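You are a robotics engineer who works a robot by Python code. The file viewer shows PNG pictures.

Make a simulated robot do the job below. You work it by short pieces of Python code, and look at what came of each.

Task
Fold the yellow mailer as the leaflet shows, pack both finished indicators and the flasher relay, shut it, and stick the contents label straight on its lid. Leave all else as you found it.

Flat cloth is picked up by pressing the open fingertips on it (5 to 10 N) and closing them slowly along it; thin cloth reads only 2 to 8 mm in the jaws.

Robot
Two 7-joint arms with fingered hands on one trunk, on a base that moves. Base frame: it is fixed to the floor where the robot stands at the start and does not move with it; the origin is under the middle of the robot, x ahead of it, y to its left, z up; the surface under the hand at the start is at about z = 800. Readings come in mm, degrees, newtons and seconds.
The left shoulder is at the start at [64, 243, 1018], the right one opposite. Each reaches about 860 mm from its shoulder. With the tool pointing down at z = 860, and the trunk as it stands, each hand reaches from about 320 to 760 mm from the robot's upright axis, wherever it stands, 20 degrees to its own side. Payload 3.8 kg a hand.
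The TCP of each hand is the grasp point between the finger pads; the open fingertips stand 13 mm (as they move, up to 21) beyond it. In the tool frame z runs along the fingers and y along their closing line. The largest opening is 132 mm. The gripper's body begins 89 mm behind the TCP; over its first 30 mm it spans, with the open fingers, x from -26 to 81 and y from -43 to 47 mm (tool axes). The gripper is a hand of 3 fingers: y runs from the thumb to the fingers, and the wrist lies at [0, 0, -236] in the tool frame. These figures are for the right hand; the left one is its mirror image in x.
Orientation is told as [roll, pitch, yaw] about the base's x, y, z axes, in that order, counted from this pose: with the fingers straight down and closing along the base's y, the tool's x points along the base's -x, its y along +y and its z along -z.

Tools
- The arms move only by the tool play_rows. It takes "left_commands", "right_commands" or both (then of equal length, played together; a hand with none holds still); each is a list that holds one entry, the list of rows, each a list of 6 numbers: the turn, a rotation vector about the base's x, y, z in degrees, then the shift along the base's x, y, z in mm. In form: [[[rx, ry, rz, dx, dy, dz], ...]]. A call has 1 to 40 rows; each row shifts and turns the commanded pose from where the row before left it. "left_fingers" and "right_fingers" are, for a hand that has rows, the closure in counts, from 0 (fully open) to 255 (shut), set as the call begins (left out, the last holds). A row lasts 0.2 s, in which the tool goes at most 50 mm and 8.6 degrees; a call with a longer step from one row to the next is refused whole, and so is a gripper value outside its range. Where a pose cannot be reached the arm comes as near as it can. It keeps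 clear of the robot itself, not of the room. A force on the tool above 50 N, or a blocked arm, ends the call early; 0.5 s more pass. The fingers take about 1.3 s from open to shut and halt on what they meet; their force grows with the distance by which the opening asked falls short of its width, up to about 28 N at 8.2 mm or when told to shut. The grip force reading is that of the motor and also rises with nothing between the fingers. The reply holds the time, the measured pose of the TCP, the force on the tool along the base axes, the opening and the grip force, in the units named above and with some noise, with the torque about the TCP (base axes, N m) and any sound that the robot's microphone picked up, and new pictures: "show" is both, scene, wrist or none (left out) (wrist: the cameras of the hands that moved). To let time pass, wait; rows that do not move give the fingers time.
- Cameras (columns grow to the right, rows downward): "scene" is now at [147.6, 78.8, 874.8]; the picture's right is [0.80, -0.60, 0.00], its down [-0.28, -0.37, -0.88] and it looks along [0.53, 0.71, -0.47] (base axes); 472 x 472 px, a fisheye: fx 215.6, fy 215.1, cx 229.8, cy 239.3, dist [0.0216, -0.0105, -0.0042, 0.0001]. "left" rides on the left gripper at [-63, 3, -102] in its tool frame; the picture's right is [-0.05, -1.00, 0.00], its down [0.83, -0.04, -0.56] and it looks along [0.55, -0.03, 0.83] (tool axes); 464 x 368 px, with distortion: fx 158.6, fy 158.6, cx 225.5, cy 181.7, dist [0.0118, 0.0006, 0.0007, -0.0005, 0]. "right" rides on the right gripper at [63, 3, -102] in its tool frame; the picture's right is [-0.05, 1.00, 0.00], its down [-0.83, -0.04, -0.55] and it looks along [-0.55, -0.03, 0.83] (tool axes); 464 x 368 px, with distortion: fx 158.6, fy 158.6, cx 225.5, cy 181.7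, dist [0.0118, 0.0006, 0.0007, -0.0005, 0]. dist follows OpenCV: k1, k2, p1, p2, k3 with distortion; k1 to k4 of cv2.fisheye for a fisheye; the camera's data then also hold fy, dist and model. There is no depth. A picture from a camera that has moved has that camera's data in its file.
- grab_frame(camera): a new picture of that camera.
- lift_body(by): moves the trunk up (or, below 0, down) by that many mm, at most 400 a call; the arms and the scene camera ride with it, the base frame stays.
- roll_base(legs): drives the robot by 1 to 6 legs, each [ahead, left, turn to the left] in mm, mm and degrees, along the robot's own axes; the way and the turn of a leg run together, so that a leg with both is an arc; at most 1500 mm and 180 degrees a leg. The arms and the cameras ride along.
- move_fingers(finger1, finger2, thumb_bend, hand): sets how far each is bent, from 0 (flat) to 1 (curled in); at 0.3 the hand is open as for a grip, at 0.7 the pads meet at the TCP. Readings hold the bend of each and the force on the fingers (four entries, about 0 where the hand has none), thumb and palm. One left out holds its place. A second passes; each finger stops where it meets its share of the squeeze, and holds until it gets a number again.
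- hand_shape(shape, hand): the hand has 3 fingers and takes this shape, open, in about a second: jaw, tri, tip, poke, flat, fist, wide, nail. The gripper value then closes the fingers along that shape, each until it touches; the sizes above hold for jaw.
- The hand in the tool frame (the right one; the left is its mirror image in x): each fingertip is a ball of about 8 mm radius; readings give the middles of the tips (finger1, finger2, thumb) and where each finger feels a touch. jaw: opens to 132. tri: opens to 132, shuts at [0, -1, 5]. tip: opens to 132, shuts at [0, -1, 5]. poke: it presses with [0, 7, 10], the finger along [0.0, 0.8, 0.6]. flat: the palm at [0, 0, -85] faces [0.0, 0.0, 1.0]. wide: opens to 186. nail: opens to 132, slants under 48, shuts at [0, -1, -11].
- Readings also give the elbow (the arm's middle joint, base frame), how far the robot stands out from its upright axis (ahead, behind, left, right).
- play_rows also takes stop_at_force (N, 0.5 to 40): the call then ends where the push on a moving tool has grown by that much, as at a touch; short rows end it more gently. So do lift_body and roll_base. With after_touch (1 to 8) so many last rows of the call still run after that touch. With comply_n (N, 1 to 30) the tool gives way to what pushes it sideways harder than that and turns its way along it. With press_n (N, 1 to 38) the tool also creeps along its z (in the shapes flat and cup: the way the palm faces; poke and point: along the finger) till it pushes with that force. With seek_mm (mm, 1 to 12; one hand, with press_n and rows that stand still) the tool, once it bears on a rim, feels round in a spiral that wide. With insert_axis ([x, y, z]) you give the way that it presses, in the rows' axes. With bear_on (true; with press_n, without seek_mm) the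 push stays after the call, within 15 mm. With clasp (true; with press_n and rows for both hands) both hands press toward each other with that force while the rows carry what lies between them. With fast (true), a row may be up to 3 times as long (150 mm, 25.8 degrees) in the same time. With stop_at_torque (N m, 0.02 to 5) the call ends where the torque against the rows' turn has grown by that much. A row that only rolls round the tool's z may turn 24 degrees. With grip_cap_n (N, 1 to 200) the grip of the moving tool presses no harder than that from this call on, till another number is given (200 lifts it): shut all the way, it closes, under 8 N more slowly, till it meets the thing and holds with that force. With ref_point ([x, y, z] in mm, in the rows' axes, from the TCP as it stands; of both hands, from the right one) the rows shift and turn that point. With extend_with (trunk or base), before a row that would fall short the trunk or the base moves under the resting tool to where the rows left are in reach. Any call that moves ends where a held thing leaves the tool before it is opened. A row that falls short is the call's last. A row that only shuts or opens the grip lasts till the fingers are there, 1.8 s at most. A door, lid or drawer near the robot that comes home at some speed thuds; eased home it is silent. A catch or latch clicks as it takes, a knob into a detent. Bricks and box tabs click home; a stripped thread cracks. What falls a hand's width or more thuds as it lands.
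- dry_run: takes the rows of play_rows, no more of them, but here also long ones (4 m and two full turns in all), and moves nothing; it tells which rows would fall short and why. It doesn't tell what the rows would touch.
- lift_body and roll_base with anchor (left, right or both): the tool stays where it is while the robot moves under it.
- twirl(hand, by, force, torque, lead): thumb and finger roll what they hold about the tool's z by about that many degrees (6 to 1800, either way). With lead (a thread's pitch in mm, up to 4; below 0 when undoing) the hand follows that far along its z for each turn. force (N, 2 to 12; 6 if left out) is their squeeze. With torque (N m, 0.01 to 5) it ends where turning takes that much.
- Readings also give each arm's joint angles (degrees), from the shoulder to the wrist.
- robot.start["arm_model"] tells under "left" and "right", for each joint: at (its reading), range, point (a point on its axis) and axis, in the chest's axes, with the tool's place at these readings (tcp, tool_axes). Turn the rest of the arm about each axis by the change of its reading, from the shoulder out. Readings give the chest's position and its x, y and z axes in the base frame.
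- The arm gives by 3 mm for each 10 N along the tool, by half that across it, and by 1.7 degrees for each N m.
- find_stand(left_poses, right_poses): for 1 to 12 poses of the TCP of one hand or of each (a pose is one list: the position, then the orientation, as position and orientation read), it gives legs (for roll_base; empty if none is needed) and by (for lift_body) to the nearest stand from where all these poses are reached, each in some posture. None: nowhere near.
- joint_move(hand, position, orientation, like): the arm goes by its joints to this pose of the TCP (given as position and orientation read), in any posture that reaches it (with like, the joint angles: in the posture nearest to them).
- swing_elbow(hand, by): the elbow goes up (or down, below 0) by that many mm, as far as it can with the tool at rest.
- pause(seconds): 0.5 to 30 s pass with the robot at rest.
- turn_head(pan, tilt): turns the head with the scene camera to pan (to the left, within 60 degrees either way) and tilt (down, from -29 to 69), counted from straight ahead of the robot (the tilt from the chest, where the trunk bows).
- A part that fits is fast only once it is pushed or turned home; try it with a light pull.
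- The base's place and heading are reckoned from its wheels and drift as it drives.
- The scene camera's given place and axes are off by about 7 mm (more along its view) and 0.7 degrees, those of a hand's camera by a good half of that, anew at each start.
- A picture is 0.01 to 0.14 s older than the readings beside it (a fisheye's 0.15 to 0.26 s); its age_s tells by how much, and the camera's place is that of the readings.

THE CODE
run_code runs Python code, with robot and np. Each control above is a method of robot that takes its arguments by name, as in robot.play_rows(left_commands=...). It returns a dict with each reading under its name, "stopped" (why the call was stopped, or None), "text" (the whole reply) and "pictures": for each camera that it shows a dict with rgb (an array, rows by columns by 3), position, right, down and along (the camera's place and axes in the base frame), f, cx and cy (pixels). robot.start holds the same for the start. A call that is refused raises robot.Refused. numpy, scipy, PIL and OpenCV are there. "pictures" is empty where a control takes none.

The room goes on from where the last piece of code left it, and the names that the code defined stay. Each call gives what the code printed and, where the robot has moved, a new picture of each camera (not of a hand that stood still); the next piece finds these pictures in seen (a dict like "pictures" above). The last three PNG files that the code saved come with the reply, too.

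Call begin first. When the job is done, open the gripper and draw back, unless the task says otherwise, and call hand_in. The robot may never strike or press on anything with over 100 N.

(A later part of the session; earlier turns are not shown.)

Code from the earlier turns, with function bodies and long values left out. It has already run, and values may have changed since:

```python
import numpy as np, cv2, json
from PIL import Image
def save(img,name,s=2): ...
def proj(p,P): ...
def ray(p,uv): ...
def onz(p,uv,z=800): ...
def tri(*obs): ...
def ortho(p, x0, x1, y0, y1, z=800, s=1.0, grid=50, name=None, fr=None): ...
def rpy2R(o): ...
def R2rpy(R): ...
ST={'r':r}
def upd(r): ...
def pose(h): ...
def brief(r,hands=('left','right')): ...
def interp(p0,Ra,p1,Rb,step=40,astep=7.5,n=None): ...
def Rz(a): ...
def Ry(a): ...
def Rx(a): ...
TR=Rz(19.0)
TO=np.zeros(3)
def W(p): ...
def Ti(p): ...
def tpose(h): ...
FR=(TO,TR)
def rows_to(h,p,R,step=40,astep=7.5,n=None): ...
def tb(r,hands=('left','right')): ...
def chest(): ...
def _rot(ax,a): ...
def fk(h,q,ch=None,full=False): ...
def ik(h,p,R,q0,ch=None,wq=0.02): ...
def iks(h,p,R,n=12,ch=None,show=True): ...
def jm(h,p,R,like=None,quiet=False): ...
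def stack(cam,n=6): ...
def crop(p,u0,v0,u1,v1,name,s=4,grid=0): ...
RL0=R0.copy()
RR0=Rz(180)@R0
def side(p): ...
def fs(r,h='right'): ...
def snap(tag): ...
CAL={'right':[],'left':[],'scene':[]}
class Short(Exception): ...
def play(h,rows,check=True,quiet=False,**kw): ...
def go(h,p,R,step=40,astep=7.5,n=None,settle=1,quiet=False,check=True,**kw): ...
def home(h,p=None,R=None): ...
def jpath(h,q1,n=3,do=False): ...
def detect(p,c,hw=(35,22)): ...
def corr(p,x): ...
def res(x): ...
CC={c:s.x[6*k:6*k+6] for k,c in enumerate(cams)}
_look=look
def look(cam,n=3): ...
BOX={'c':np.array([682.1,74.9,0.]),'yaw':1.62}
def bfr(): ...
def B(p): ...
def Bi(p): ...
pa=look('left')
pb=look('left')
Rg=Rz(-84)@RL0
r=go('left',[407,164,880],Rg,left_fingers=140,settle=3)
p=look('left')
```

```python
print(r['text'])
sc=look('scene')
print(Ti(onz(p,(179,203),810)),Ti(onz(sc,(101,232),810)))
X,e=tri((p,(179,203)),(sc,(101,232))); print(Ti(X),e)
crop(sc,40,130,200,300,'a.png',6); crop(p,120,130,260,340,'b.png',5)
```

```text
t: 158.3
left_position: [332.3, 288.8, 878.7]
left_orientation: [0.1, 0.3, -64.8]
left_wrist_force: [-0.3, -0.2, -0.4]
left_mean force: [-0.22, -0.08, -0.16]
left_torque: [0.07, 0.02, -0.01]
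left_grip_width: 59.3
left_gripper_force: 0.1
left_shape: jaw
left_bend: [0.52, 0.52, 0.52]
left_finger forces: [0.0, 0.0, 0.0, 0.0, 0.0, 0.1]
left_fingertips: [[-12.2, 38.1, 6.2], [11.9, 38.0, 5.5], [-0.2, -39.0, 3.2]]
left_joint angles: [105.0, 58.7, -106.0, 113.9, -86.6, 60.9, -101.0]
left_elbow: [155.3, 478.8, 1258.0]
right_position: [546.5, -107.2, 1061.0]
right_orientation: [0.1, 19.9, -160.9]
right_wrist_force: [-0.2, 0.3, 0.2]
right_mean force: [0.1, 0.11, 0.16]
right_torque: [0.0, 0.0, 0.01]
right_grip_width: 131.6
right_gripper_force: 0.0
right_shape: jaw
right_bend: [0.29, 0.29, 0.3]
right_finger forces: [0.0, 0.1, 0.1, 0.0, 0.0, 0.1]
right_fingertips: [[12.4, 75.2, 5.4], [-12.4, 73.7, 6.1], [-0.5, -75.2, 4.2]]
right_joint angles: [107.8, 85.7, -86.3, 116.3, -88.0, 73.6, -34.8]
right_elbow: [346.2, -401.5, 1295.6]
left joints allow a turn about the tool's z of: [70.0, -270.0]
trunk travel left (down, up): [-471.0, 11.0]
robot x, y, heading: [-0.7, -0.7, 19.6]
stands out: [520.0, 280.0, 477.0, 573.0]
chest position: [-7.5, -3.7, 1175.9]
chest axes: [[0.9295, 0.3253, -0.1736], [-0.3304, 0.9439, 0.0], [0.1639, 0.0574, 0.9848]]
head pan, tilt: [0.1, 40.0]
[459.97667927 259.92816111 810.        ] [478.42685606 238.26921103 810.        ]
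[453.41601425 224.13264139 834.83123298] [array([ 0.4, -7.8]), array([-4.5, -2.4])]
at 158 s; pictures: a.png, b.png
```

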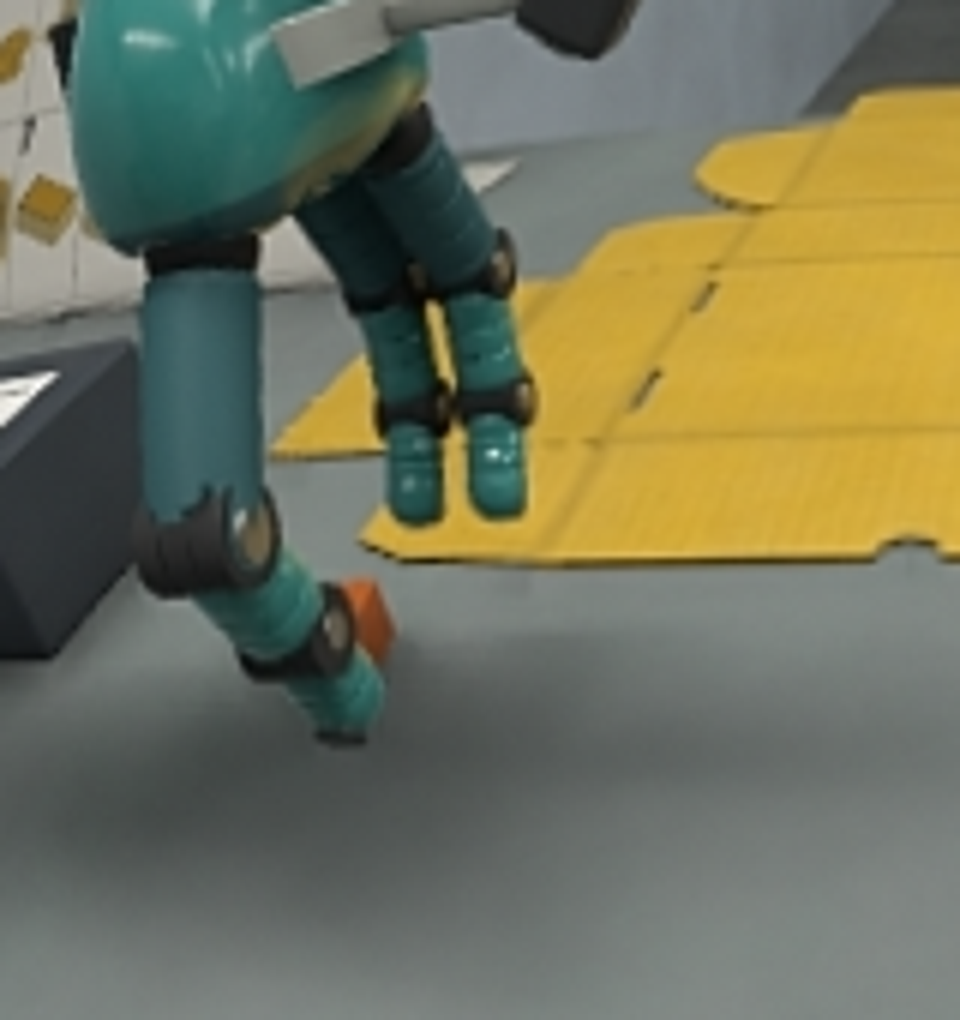

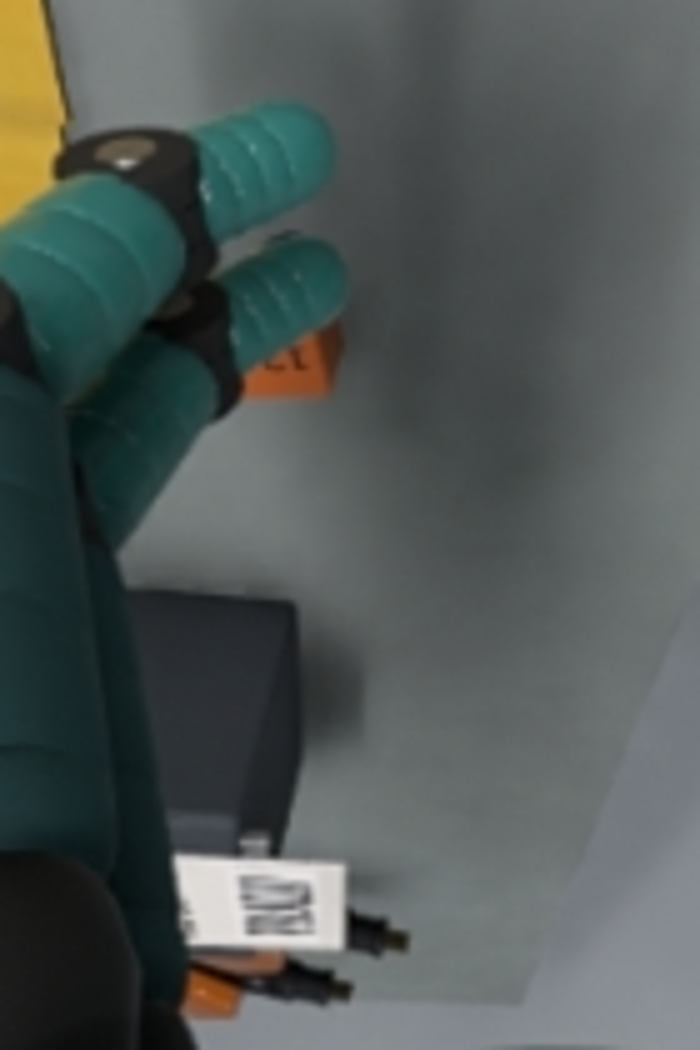

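```python
r=go('left',[455,250,900],Rg,left_fingers=100,settle=3)
p=look('left')
ortho(p,410,530,190,330,z=821,s=5,grid=10,name='a.png',fr=FR)
sc=look('scene')
ortho(sc,300,1150,-450,900,z=802,s=0.9,grid=100,name='b.png',fr=FR)
```

```text
t 159.6 stopped: None
  left [456.  250.8 903. ] [  0.    0.2 -83.8] F [ 0.4  0.5 -1.1] w 79.9 g 0.1 J [104, 68, -106, 105, -80, 64, -121]
  > left joints allow a turn about the tool's z of: [50.0, -300.0]
at 160 s; pictures: scene, left, a.png, b.png
```

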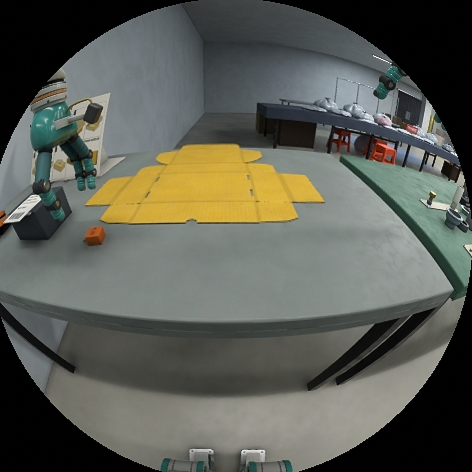

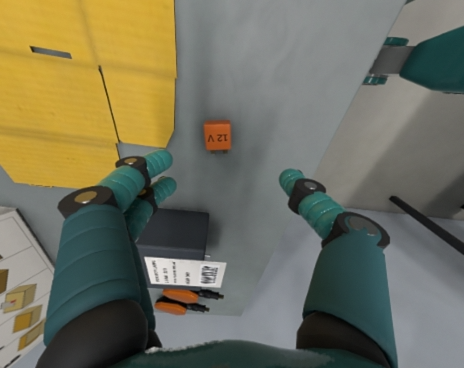

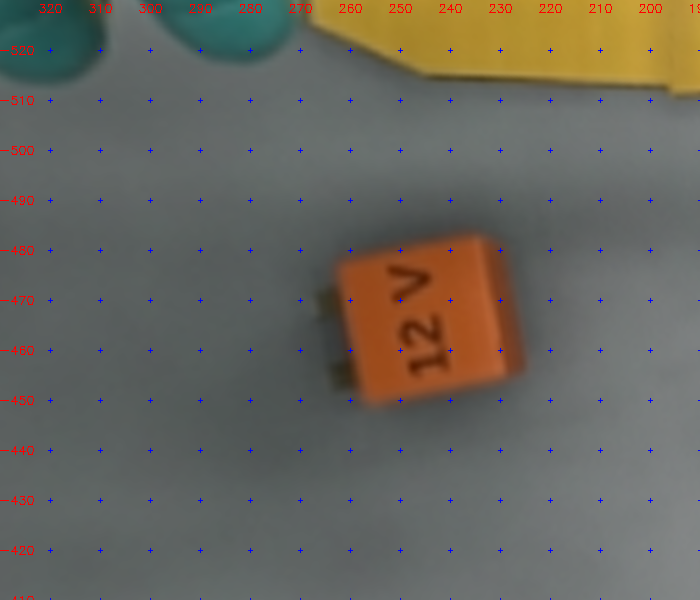

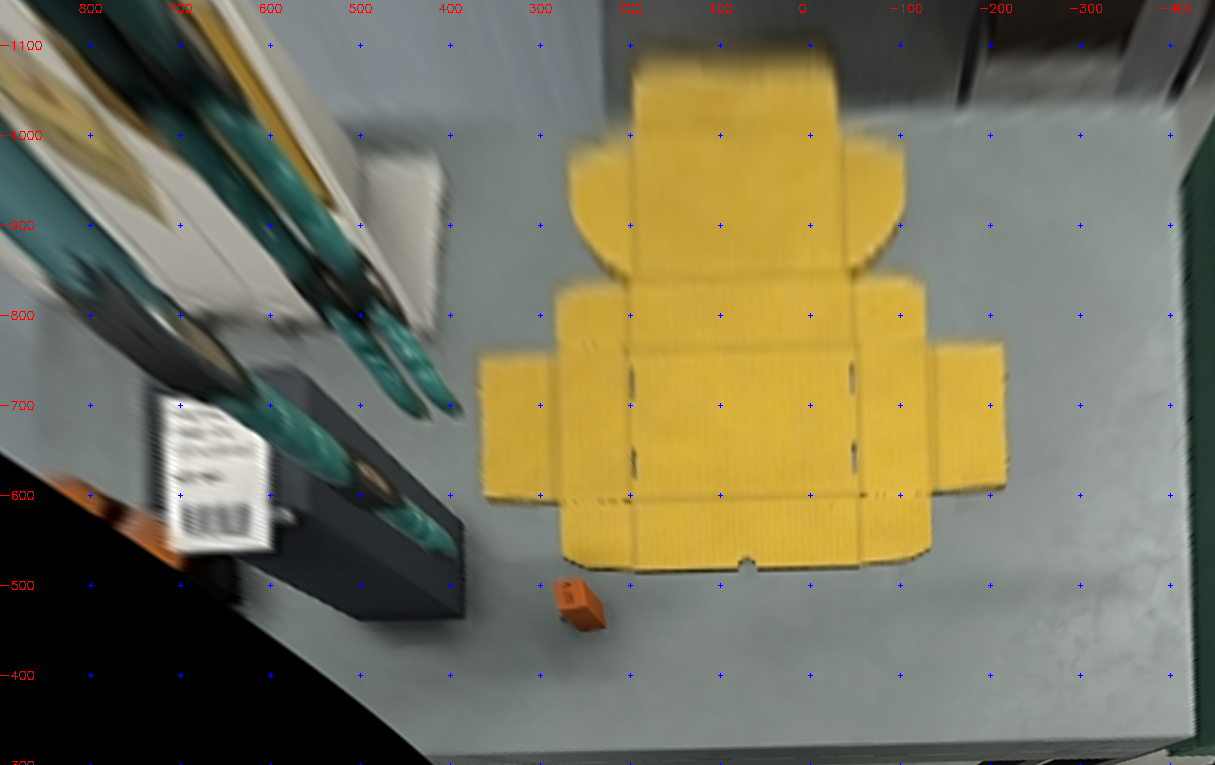

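```python
Rg=Rz(-79)@RL0
r=go('left',[466,245.5,860],Rg,left_fingers=160,settle=3)
p=look('left')
ortho(p,410,530,190,330,z=821,s=4,grid=10,name='a.png',fr=FR)
r=go('left',[466,245.5,817.5],Rg,step=15,settle=2,stop_at_force=6)
r=play('left',[[0]*6]*3,left_fingers=255,grip_cap_n=10); fs(r,'left')
r=go('left',[466,245.5,850],Rg,step=10,settle=1); fs(r,'left')
```

```text
t 161.0 stopped: None
  left [465.2 244.4 859.3] [ -0.1  -0.2 -79.5] F [ 0.  -0.5 -0.2] w 48.8 g 0.0 J [100, 64, -108, 100, -82, 59, -117]
  > left joints allow a turn about the tool's z of: [50.0, -300.0]
t 163.2 stopped: None
  left [467.2 244.4 816. ] [  0.   -0.2 -79. ] F [ 0.1  0.2 -0.2] w 48.8 g 0.1 J [95, 61, -108, 98, -85, 55, -116]
  > left joints allow a turn about the tool's z of: [50.0, -300.0]
t 165.0 stopped: None
  left [467.  244.5 815.9] [  0.   -0.2 -79.1] F [0.6 0.1 0.4] w 26.7 g 9.9 J [95, 61, -108, 98, -85, 55, -116]
  > left joints allow a turn about the tool's z of: [50.0, -300.0]
jaw [[-12.4, 20.2, 5.3], [11.9, 20.1, 4.8], [-0.3, -21.2, 4.3]] [0.62, 0.62, 0.62] [4.0, 4.0, 0.0, 0.1, 8.1, 0.0] 26.7 9.9 None
t 166.3 stopped: None
  left [465.3 245.5 850.8] [  0.2   0.1 -78.7] F [ 0.7  0.8 -0.5] w 26.7 g 10.5 J [98, 63, -107, 100, -83, 59, -116]
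  > left joints allow a turn about the tool's z of: [50.0, -300.0]
jaw [[-12.4, 20.2, 5.3], [11.9, 20.1, 4.8], [-0.3, -21.2, 4.3]] [0.62, 0.62, 0.62] [4.0, 4.0, 0.0, 0.1, 8.0, 0.1] 26.7 10.5 None
at 166 s; pictures: scene, left, a.png
```

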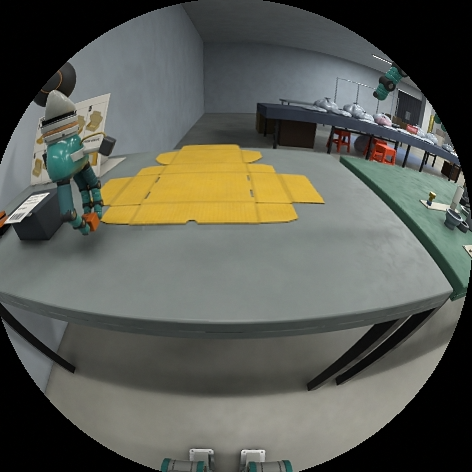

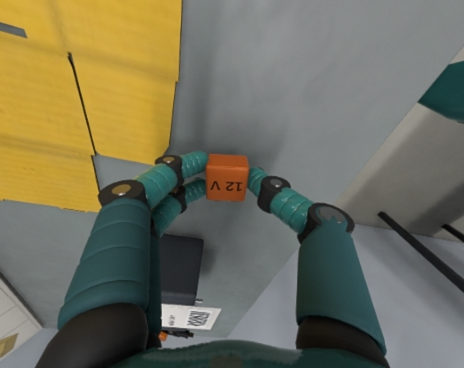

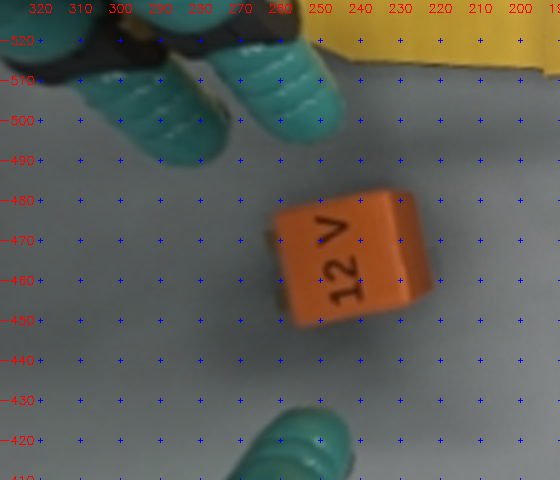

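```python
r=go('left',[420,270,960],Rz(-70)@RL0)
r=go('left',[372,572,960],Rz(-60)@RL0,settle=2)
print(Ti(r['left_elbow']))
p=look('left')
ortho(p,280,640,340,880,z=810,s=2,grid=20,name='a.png',fr=FR)
```

```text
t 167.7 stopped: None
  left [419.8 270.7 961.4] [ -0.   -0.1 -69.9] F [-0.   0.9 -1.6] w 26.7 g 9.9 J [110, 78, -104, 114, -77, 70, -108]
  > left joints allow a turn about the tool's z of: [60.0, -290.0]
t 169.9 stopped: None
  left [372.4 574.2 957.3] [  0.    0.3 -60.1] F [0.  0.  0.4] w 26.6 g 10.2 J [99, 105, -107, 91, -73, 72, -150]
  > left joints allow a turn about the tool's z of: [20.0, -320.0]
[  86.18723538  543.02495381 1277.5       ]
at 170 s; pictures: scene, left, a.png
```

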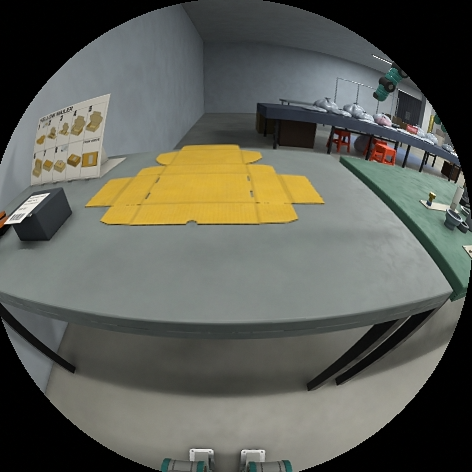

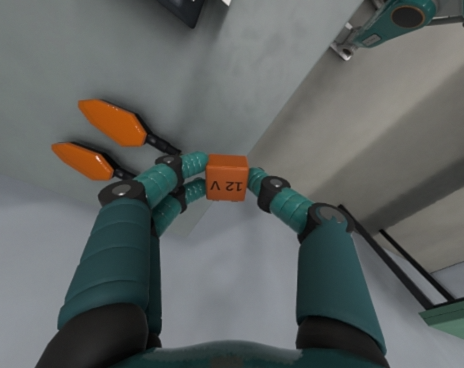

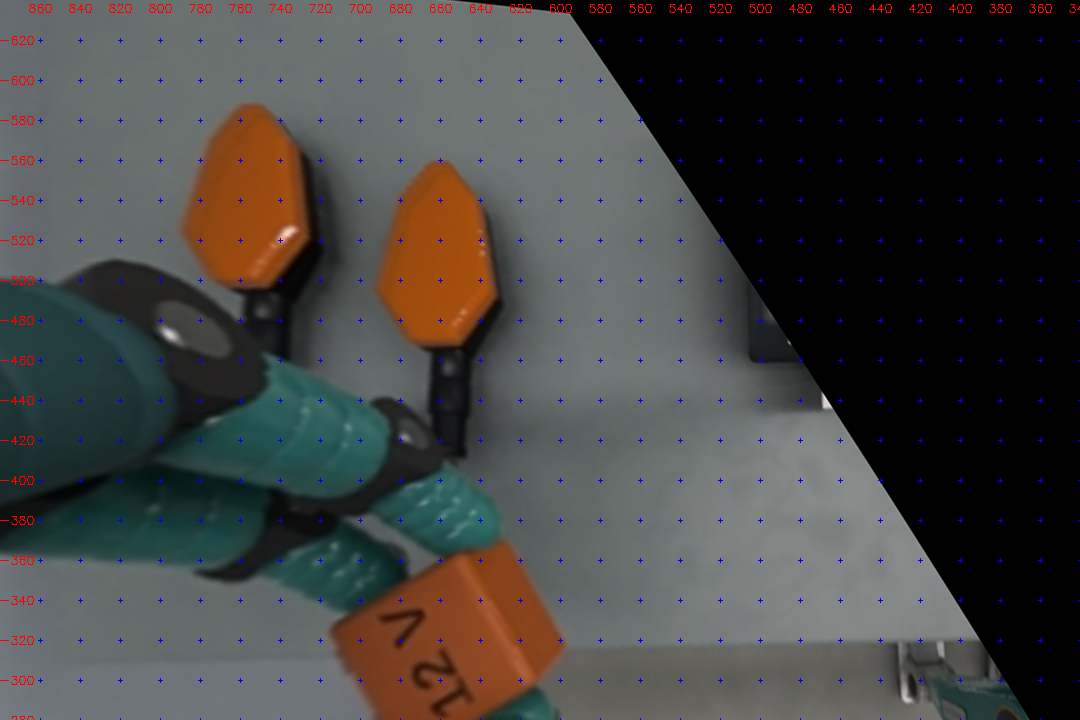

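```python
Rg=Rz(-60)@RL0
r=go('left',[372,560,830],Rg,step=30,settle=2)
r=play('left',[[0,0,0,0,0,-2]]*10,stop_at_force=3)
r=play('left',[[0]*6]*3,left_fingers=160)
r=go('left',[372,560,960],Rg,step=30)
r=go('left',[470,250,1000],Ry(-10)@RL0,left_fingers=100)
```

```text
t 171.4 stopped: None
  left [371.9 559.  829.5] [ -0.4  -0.1 -60. ] F [-1.2  0.1  0.4] w 26.6 g 10.2 J [92, 96, -119, 90, -70, 50, -149]
  > left joints allow a turn about the tool's z of: [20.0, -320.0]
t 173.7 stopped: stopped in row 9 (left hand): the force on the tool changed by as much as was asked; the commanded pose now lies on the row's line, as far along as the tool got
  left [370.9 556.9 816.5] [ -0.4  -0.1 -60. ] F [0.3 0.1 0.1] w 26.7 g 10.2 J [90, 94, -119, 89, -70, 48, -149]
  > left joints allow a turn about the tool's z of: [20.0, -320.0]
  > stopped in row 9 (left hand): the force on the tool changed by as much as was asked; the commanded pose now lies on the row's line, as far along as the tool got
t 175.2 stopped: None
  left [370.9 556.9 816.2] [ -0.4  -0.1 -60. ] F [0.3 0.2 0. ] w 48.8 g 0.0 J [90, 94, -119, 89, -70, 48, -149]
  > left joints allow a turn about the tool's z of: [20.0, -320.0]
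t 176.8 stopped: None
  left [372.3 560.7 958.8] [  0.   0. -60.] F [-0.1  0.3  0.3] w 48.6 g 0.0 J [101, 105, -110, 92, -73, 72, -148]
  > left joints allow a turn about the tool's z of: [20.0, -320.0]
t 179.1 stopped: None
  left [ 468.5  251.4 1001.2] [  0.3 -10.2   0.1] F [0.3 0.9 0.3] w 78.0 g 0.0 J [116, 74, -107, 111, -81, 65, -34]
  > left joints allow a turn about the tool's z of: [130.0, -210.0]
at 179 s; pictures: scene, left
```

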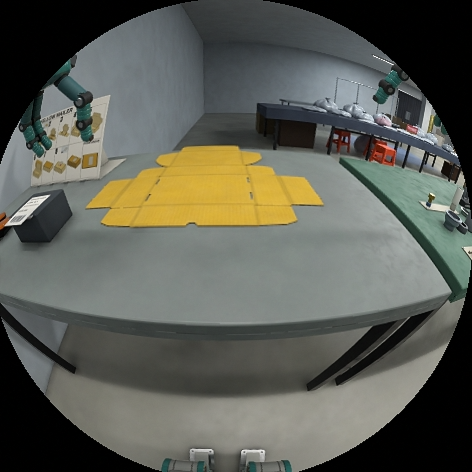

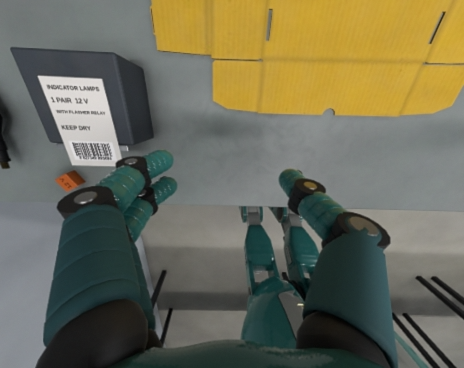

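```python
def T2W(v): return TR@np.array(v,float)
def trow(dp,rv=(0,0,0)): return list(T2W(rv))+list(T2W(dp))
def info(r,h):
    print('   tips',r[h+'_fingertips'],'ff',r[h+'_finger forces'],'touch',r.get(h+'_touch'),'meanF',None if h+'_mean force' not in r else np.round(np.array(r[h+'_mean force'])@TR,1))
Rd=Ry(-30)@RL0
r=go('left',[625,73,840],Rd,left_fingers=0,settle=2)
r=go('left',[625,73,824],Rd,settle=1)
r=play('left',[[0,0,0,0,0,-1.5]]*14,stop_at_force=4); info(r,'left')
r=play('left',[[0]*6]*3,press_n=6,insert_axis=[0,0,-1]); info(r,'left')
```

```text
t 181.3 stopped: None
  left [626.9  73.4 840.2] [ -0.1 -29.9   0. ] F [ 0.2  0.3 -0.3] w 131.7 g 0.1 J [99, 32, -108, 76, -111, 47, -9]
  > left joints allow a turn about the tool's z of: [170.0, -220.0]
t 182.2 stopped: None
  left [624.7  72.  824.1] [ -0.1 -29.9   0. ] F [0.5 0.  0.2] w 131.7 g 0.0 J [98, 30, -110, 74, -112, 45, -8]
  > left joints allow a turn about the tool's z of: [170.0, -220.0]
t 183.8 stopped: stopped in row 5 (left hand): the force on the tool changed by as much as was asked; the commanded pose now lies on the row's line, as far along as the tool got
  left [624.7  71.6 820.6] [  0.4 -29.9  -0.2] F [0.4 0.2 2.8] w 131.9 g 0.0 J [98, 30, -110, 74, -112, 45, -8]
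  > left joints allow a turn about the tool's z of: [170.0, -220.0]
  > stopped in row 5 (left hand): the force on the tool changed by as much as was asked; the commanded pose now lies on the row's line, as far along as the tool got
   tips [[-11.8, 74.6, 6.3], [12.0, 73.9, 5.7], [0.1, -75.8, 4.1]] ff [0.0, 2.2, 0.0, 0.0, 0.0, 0.1] touch [None, [16.1, 78.6, 12.3], None] meanF None
t 184.5 stopped: None
  left [625.1  71.6 820.2] [  0.5 -30.   -0.4] F [-0.5 -1.1  4.9] w 131.3 g 0.0 J [98, 30, -110, 73, -112, 45, -8]
  > left joints allow a turn about the tool's z of: [170.0, -220.0]
   tips [[-11.8, 74.6, 6.3], [10.9, 73.1, 4.9], [0.1, -75.8, 4.1]] ff [0.0, 4.9, 0.0, 0.0, 0.0, 0.0] touch [None, [16.3, 80.8, 11.3], None] meanF [ 0.  -1.3  3.4]
at 185 s; pictures: scene, left
```

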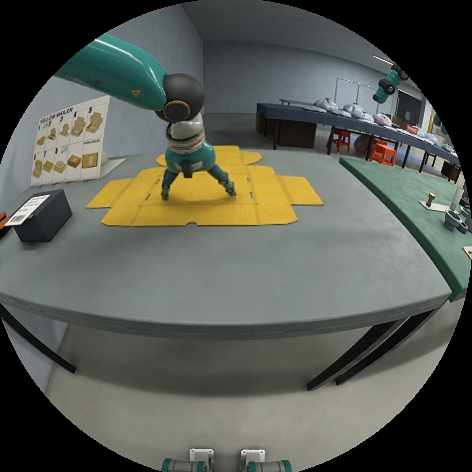

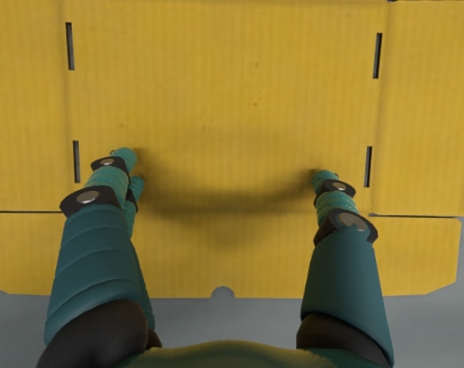

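```python
r=play('left',[trow([0,0,-1.8],[1.4,0,0])]*2+[[0]*6]*3,press_n=6,insert_axis=[0,0,-1]); info(r,'left')
r=play('left',[trow([-10,-6,0])]*4+[[0]*6]*2,press_n=6,insert_axis=[0,0,-1]); info(r,'left')
ortho(look('scene'),300,1150,-450,900,z=802,s=0.9,grid=100,name='b.png',fr=FR)
```

```text
t 185.7 stopped: None
  left [625.1  73.  816.8] [  2.4 -30.1  -1.3] F [-0.6  1.   6.7] w 132.0 g 0.0 J [98, 28, -111, 72, -113, 46, -8]
  > left joints allow a turn about the tool's z of: [170.0, -220.0]
   tips [[-11.8, 74.6, 6.3], [10.9, 73.1, 4.9], [0.1, -76.1, 4.5]] ff [0.0, 1.2, 0.0, 0.0, 5.1, 0.2] touch [None, [16.3, 78.1, 11.2], [5.2, -83.9, 9.8]] meanF [-0.8  0.7  6.4]
t 187.1 stopped: None
  left [586.9  50.2 817.7] [  2.8 -30.3  -1. ] F [1.2 1.5 5.8] w 132.0 g 0.1 J [99, 28, -111, 81, -118, 51, 3]
  > left joints allow a turn about the tool's z of: [190.0, -210.0]
   tips [[-11.8, 74.6, 6.3], [10.9, 73.1, 4.9], [-1.4, -74.8, 4.3]] ff [0.1, 1.2, 0.0, 0.0, 5.5, 0.0] touch [None, [16.6, 76.7, 10.9], [4.7, -81.1, 11.3]] meanF [1.1 1.2 5.2]
at 187 s; pictures: scene, left, b.png
```

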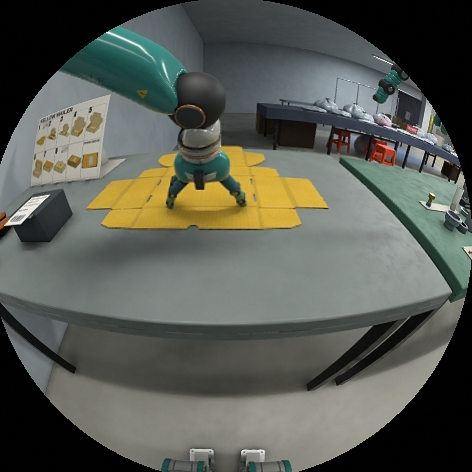

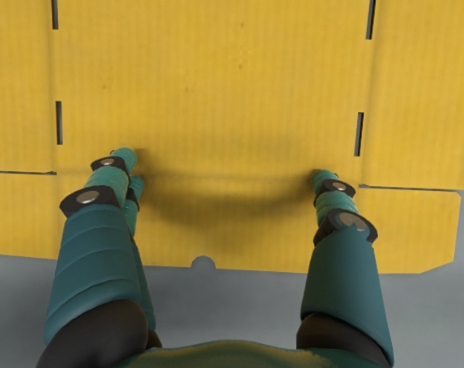

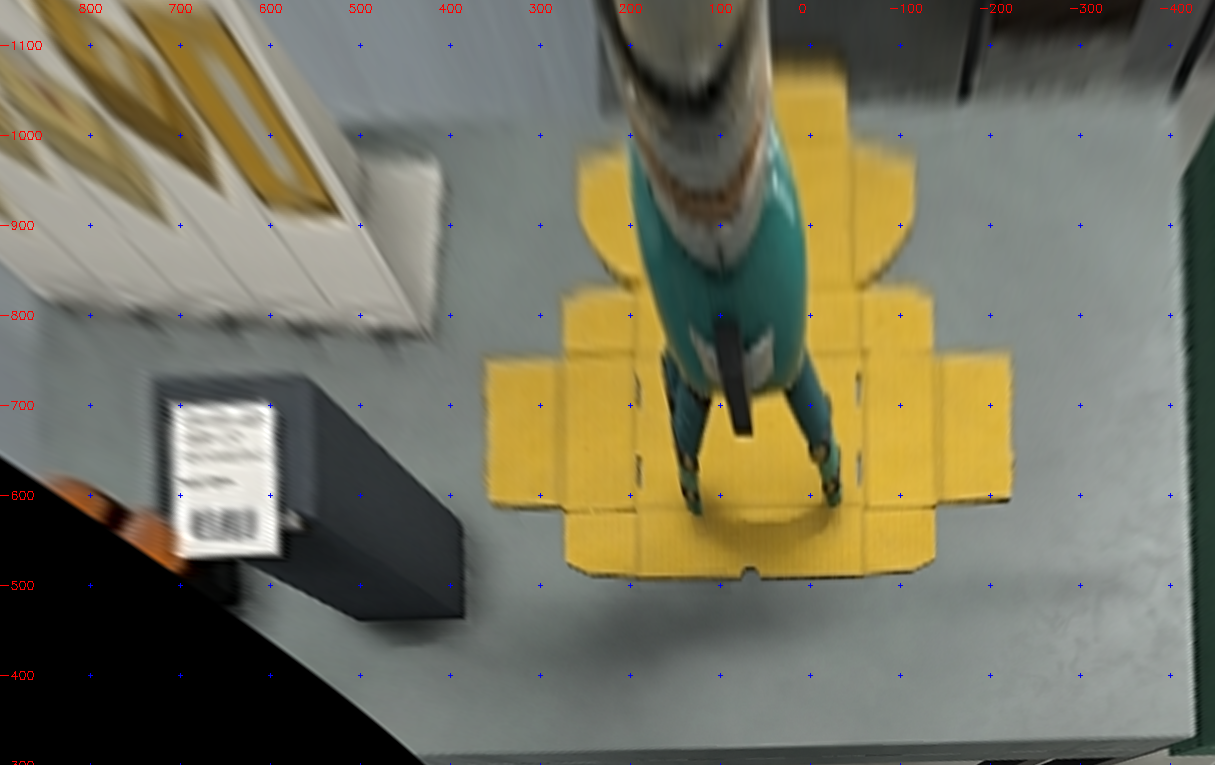

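```python
r=play('left',[[0,0,0,0,0,20]]*2+[[0]*6],quiet=True)
r=upd(robot.hand_shape(hand='left',shape='wide')); r=upd(robot.pause(seconds=1)); fs(r,'left')
def tipsT(h):
    p,R=tpose(h); return np.array(ST['r'][h+'_fingertips'])@R.T+p
Rd=Rx(1.5)@Ry(-25)@RL0
r=go('left',[635,68,825],Rd,settle=2); print(np.round(tipsT('left'),1))
r=play('left',[[0,0,0,0,0,-2]]*16,stop_at_force=3); info(r,'left')
r=play('left',[[0]*6]*3,press_n=5,insert_axis=[0,0,-1]); info(r,'left'); print(np.round(tipsT('left'),1))
r=play('left',[trow([-10,-6,0])]*4+[[0]*6]*2,press_n=5,insert_axis=[0,0,-1]); info(r,'left')
ortho(look('scene'),300,1150,-450,900,z=802,s=0.9,grid=100,name='b.png',fr=FR)
```

```text
wide [[-11.9, 103.9, -13.6], [12.0, 101.2, -11.9], [0.2, -101.6, -15.1]] [0.01, 0.03, 0.0] [0.0, 0.0, 0.0, 0.1, 0.0, 0.0] 184.9 0.2 None
t 190.9 stopped: None
  left [633.1  68.1 826.8] [  1.8 -24.9  -0.6] F [ 0.2 -0.1 -0.2] w 184.9 g 0.0 J [97, 27, -106, 65, -102, 49, -21]
  > left joints allow a turn about the tool's z of: [150.0, -200.0]
[[637.8 171.5 847.1]
 [616.9 169.1 835.4]
 [626.8 -33.9 837.5]]
t 194.5 stopped: stopped in row 16 (left hand): the force on the tool changed by as much as was asked; the commanded pose now lies on the row's line, as far along as the tool got
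  left [635.1  68.1 800.2] [  2.  -25.   -0.7] F [-0.6  0.3  1.6] w 185.8 g 0.1 J [94, 25, -107, 62, -103, 48, -21]
  > left joints allow a turn about the tool's z of: [150.0, -200.0]
  > stopped in row 16 (left hand): the force on the tool changed by as much as was asked; the commanded pose now lies on the row's line, as far along as the tool got
   tips [[-11.9, 103.9, -13.6], [12.4, 101.7, -12.0], [0.3, -102.4, -15.9]] ff [0.0, 0.9, 0.0, 0.1, 0.2, 0.0] touch [None, [14.0, 102.0, -5.8], [3.9, -104.0, -8.2]] meanF None
t 195.6 stopped: None
  left [633.3  68.  798.7] [  1.7 -25.1  -0.6] F [-0.8  1.4  4. ] w 185.8 g 0.1 J [94, 25, -107, 61, -103, 48, -21]
  > left joints allow a turn about the tool's z of: [150.0, -200.0]
   tips [[-11.9, 103.9, -13.6], [12.0, 103.0, -12.9], [0.6, -102.3, -15.7]] ff [0.0, 2.9, 0.0, 0.0, 2.1, 0.0] touch [None, [13.5, 103.0, -8.4], [2.7, -101.8, -9.0]] meanF [ 0.1 -0.3  3.1]
[[638.  171.4 818.8]
 [616.7 170.8 808.1]
 [626.3 -34.6 809.9]]
t 197.3 stopped: None
  left [594.1  45.  799.5] [  1.9 -25.   -0.8] F [ 1.5 -0.2  2.9] w 185.6 g 0.1 J [96, 25, -108, 72, -109, 50, -9]
  > left joints allow a turn about the tool's z of: [160.0, -220.0]
   tips [[-11.9, 103.9, -13.6], [12.0, 103.0, -12.9], [0.6, -102.3, -15.7]] ff [0.1, 1.5, 0.1, 0.0, 1.9, 0.0] touch [None, [13.9, 102.9, -6.8], [2.8, -101.4, -8.9]] meanF [1.8 0.4 4.6]
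at 197 s; pictures: scene, left, b.png
```

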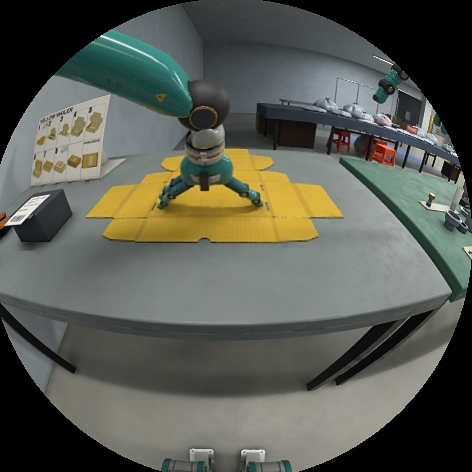

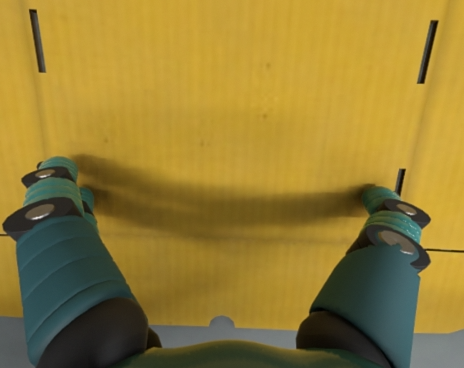

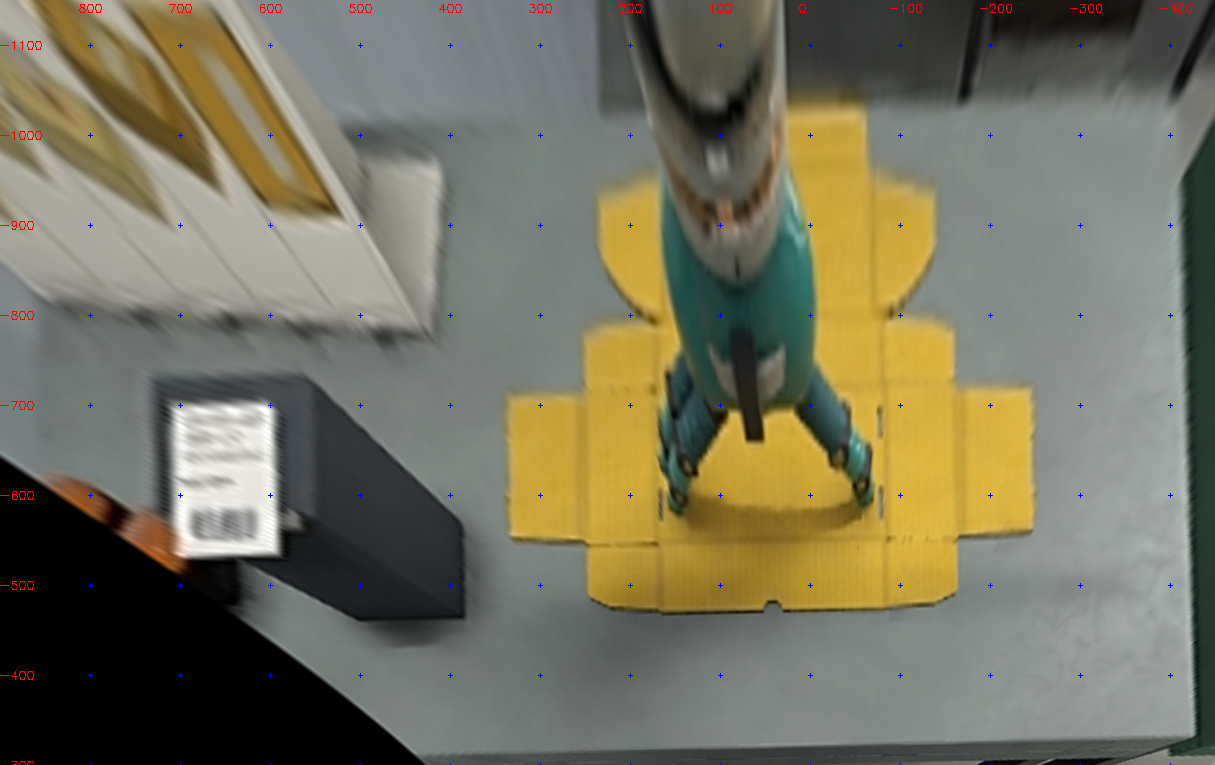

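```python
r=play('left',[trow([-113/10,-43/10,0])]*10+[[0]*6]*2,press_n=5,insert_axis=[0,0,-1]); info(r,'left')
r=play('left',[[0,0,0,0,0,20]]*4+[[0]*6]*2,quiet=True)
SB=np.array([[44.75,122.35],[-44.75,122.35],[44.75,-122.35],[-44.75,-122.35]])
def locate(ps,guess=None,verbose=True):
    if guess is not None: BOX['c']=np.array([guess[0],guess[1],0.]); BOX['yaw']=guess[2]
    global FR
    A=[];Bp=[]
    old=FR
    try:
        FR=bfr()
        for p in ps:
            for sb in SB:
                b=detect(p,np.r_[sb,802.5])
                if b is not None: A.append(sb); Bp.append(B(b)[:2])
    finally: FR=old
    if len(A)<2: print('too few slots',len(A)); return
    A=np.array(A);Bp=np.array(Bp); a=A-A.mean(0); b=Bp-Bp.mean(0)
    th=np.arctan2((a[:,0]*b[:,1]-a[:,1]*b[:,0]).sum(),(a*b).sum()); R2=Rz(np.degrees(th))[:2,:2]
    c=Bp.mean(0)-R2@A.mean(0); BOX['c']=np.r_[c,0]; BOX['yaw']=np.degrees(th)
    if verbose: print('box',np.round(c,1),round(BOX['yaw'],2),'n',len(A),'res',np.round(np.abs(A@R2.T+c-Bp).max(),1))
p=look('left'); locate([p],(520,0,1))
ortho(p,-180,180,-320,320,z=802.5,s=2,grid=20,name='a.png',fr=bfr())
```

```text
t 199.9 stopped: None
  left [481.8   1.1 799. ] [  1.9 -25.1  -0.6] F [2.2 0.4 5.4] w 185.9 g 0.0 J [99, 24, -108, 95, -121, 60, 16]
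  > left joints allow a turn about the tool's z of: [210.0, -200.0]
   tips [[-11.9, 103.9, -13.6], [12.0, 103.0, -12.9], [0.6, -102.3, -15.7]] ff [0.1, 2.7, 0.0, 0.0, 2.2, 0.0] touch [None, [13.2, 102.3, -8.9], [3.1, -101.8, -8.7]] meanF [1.8 0.6 4.5]
box [526.4   5.6] 1.94 n 4 res 0.6
at 201 s; pictures: scene, left, a.png
```

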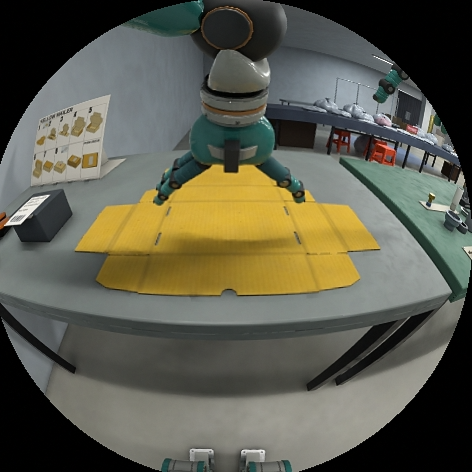

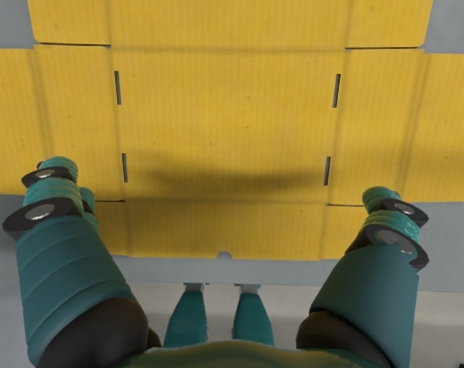

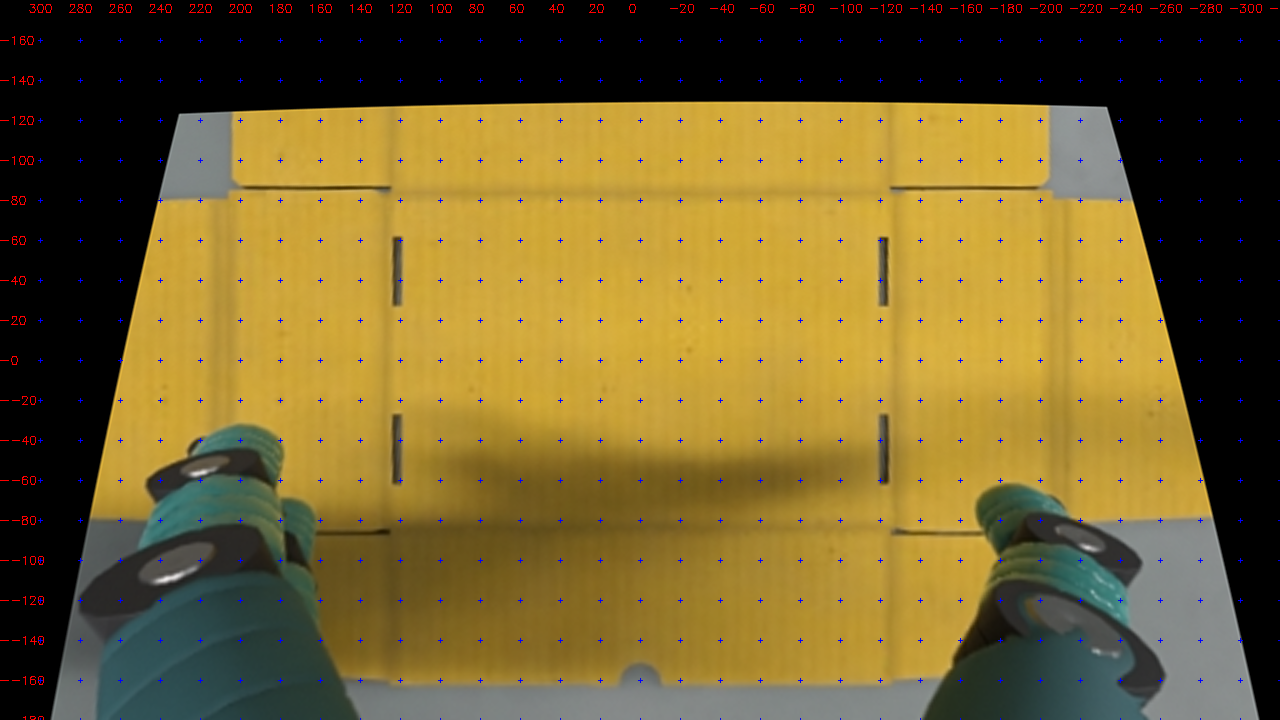

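```python
r=go('left',[480,250,960],Ry(-15)@RL0,quiet=True)
r=go('right',[420,0,1000],RR0,quiet=True)
def side(p,h='right',xo=-12,s=2.4):
    c,R=tpose(h)
    ys=np.arange(120,-120,-1/s); zs=np.arange(150,-35,-1/s)
    Z,Y=np.meshgrid(zs,ys,indexing='ij'); P=np.stack([np.full_like(Y,c[0]+xo),Y+c[1],Z+c[2]],-1)@TR.T+TO
    uv=proj(p,P).astype(np.float32); im=np.ascontiguousarray(cv2.remap(p['rgb'],uv[...,0],uv[...,1],cv2.INTER_CUBIC))
    for y in range(-100,101,20):
        for z in range(-20,141,20): cv2.drawMarker(im,(int((120-y)*s),int((150-z)*s)),(255,0,0) if (y==0 or z==0) else (0,0,255),cv2.MARKER_CROSS,4,1)
    for t in tipsT(h): cv2.drawMarker(im,(int((120-(t[1]-c[1]))*s),int((150-(t[2]-c[2]))*s)),(255,255,0),cv2.MARKER_CROSS,6,1)
    return im
r=upd(robot.turn_head(pan=0,tilt=20))
ims=[]
for c in (0,100,170,215):
    r=play('right',[[0]*6]*6,right_fingers=c,quiet=True); fs(r); ims.append(side(look('scene')))
Image.fromarray(np.vstack([np.hstack(ims[i*2:i*2+2]) for i in range(2)])).save('a.png')
r=play('right',[[0]*6]*6,right_fingers=170,quiet=True)
r=upd(robot.move_fingers(hand='right',thumb_bend=0.0)); r=upd(robot.pause(seconds=1.5)); fs(r)
Image.fromarray(side(look('scene'))).save('b.png')
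```

```text
jaw [[12.4, 75.2, 5.4], [-12.4, 73.7, 6.1], [-0.5, -75.2, 4.2]] [0.29, 0.29, 0.3] [0.0, 0.0, 0.0, 0.1, 0.0, 0.0] 131.6 0.1 None
jaw [[12.8, 48.0, 5.1], [-12.1, 48.1, 4.1], [0.1, -48.7, 3.7]] [0.46, 0.46, 0.46] [0.0, 0.1, 0.1, 0.0, 0.0, 0.0] 80.3 0.1 None
jaw [[12.3, 30.1, 5.1], [-12.7, 30.0, 5.2], [-0.2, -29.8, 4.3]] [0.57, 0.57, 0.57] [0.1, 0.1, 0.0, 0.0, 0.0, 0.0] 43.3 0.0 None
jaw [[11.2, 18.0, 5.4], [-12.2, 17.7, 5.1], [-0.1, -19.6, 3.9]] [0.64, 0.64, 0.64] [0.1, 0.0, 0.0, 0.1, 0.1, 0.1] 20.2 0.0 None
fingers [[11.8, 29.8, 5.0], [-12.6, 30.3, 5.5], [-0.6, -100.1, -10.7]] [0.57, 0.57, 0.23] [0.0, 0.0, 0.0, 0.0, 0.1, 0.0] 115.9 0.1 None
at 219 s; pictures: scene, right, left, a.png, b.png
```

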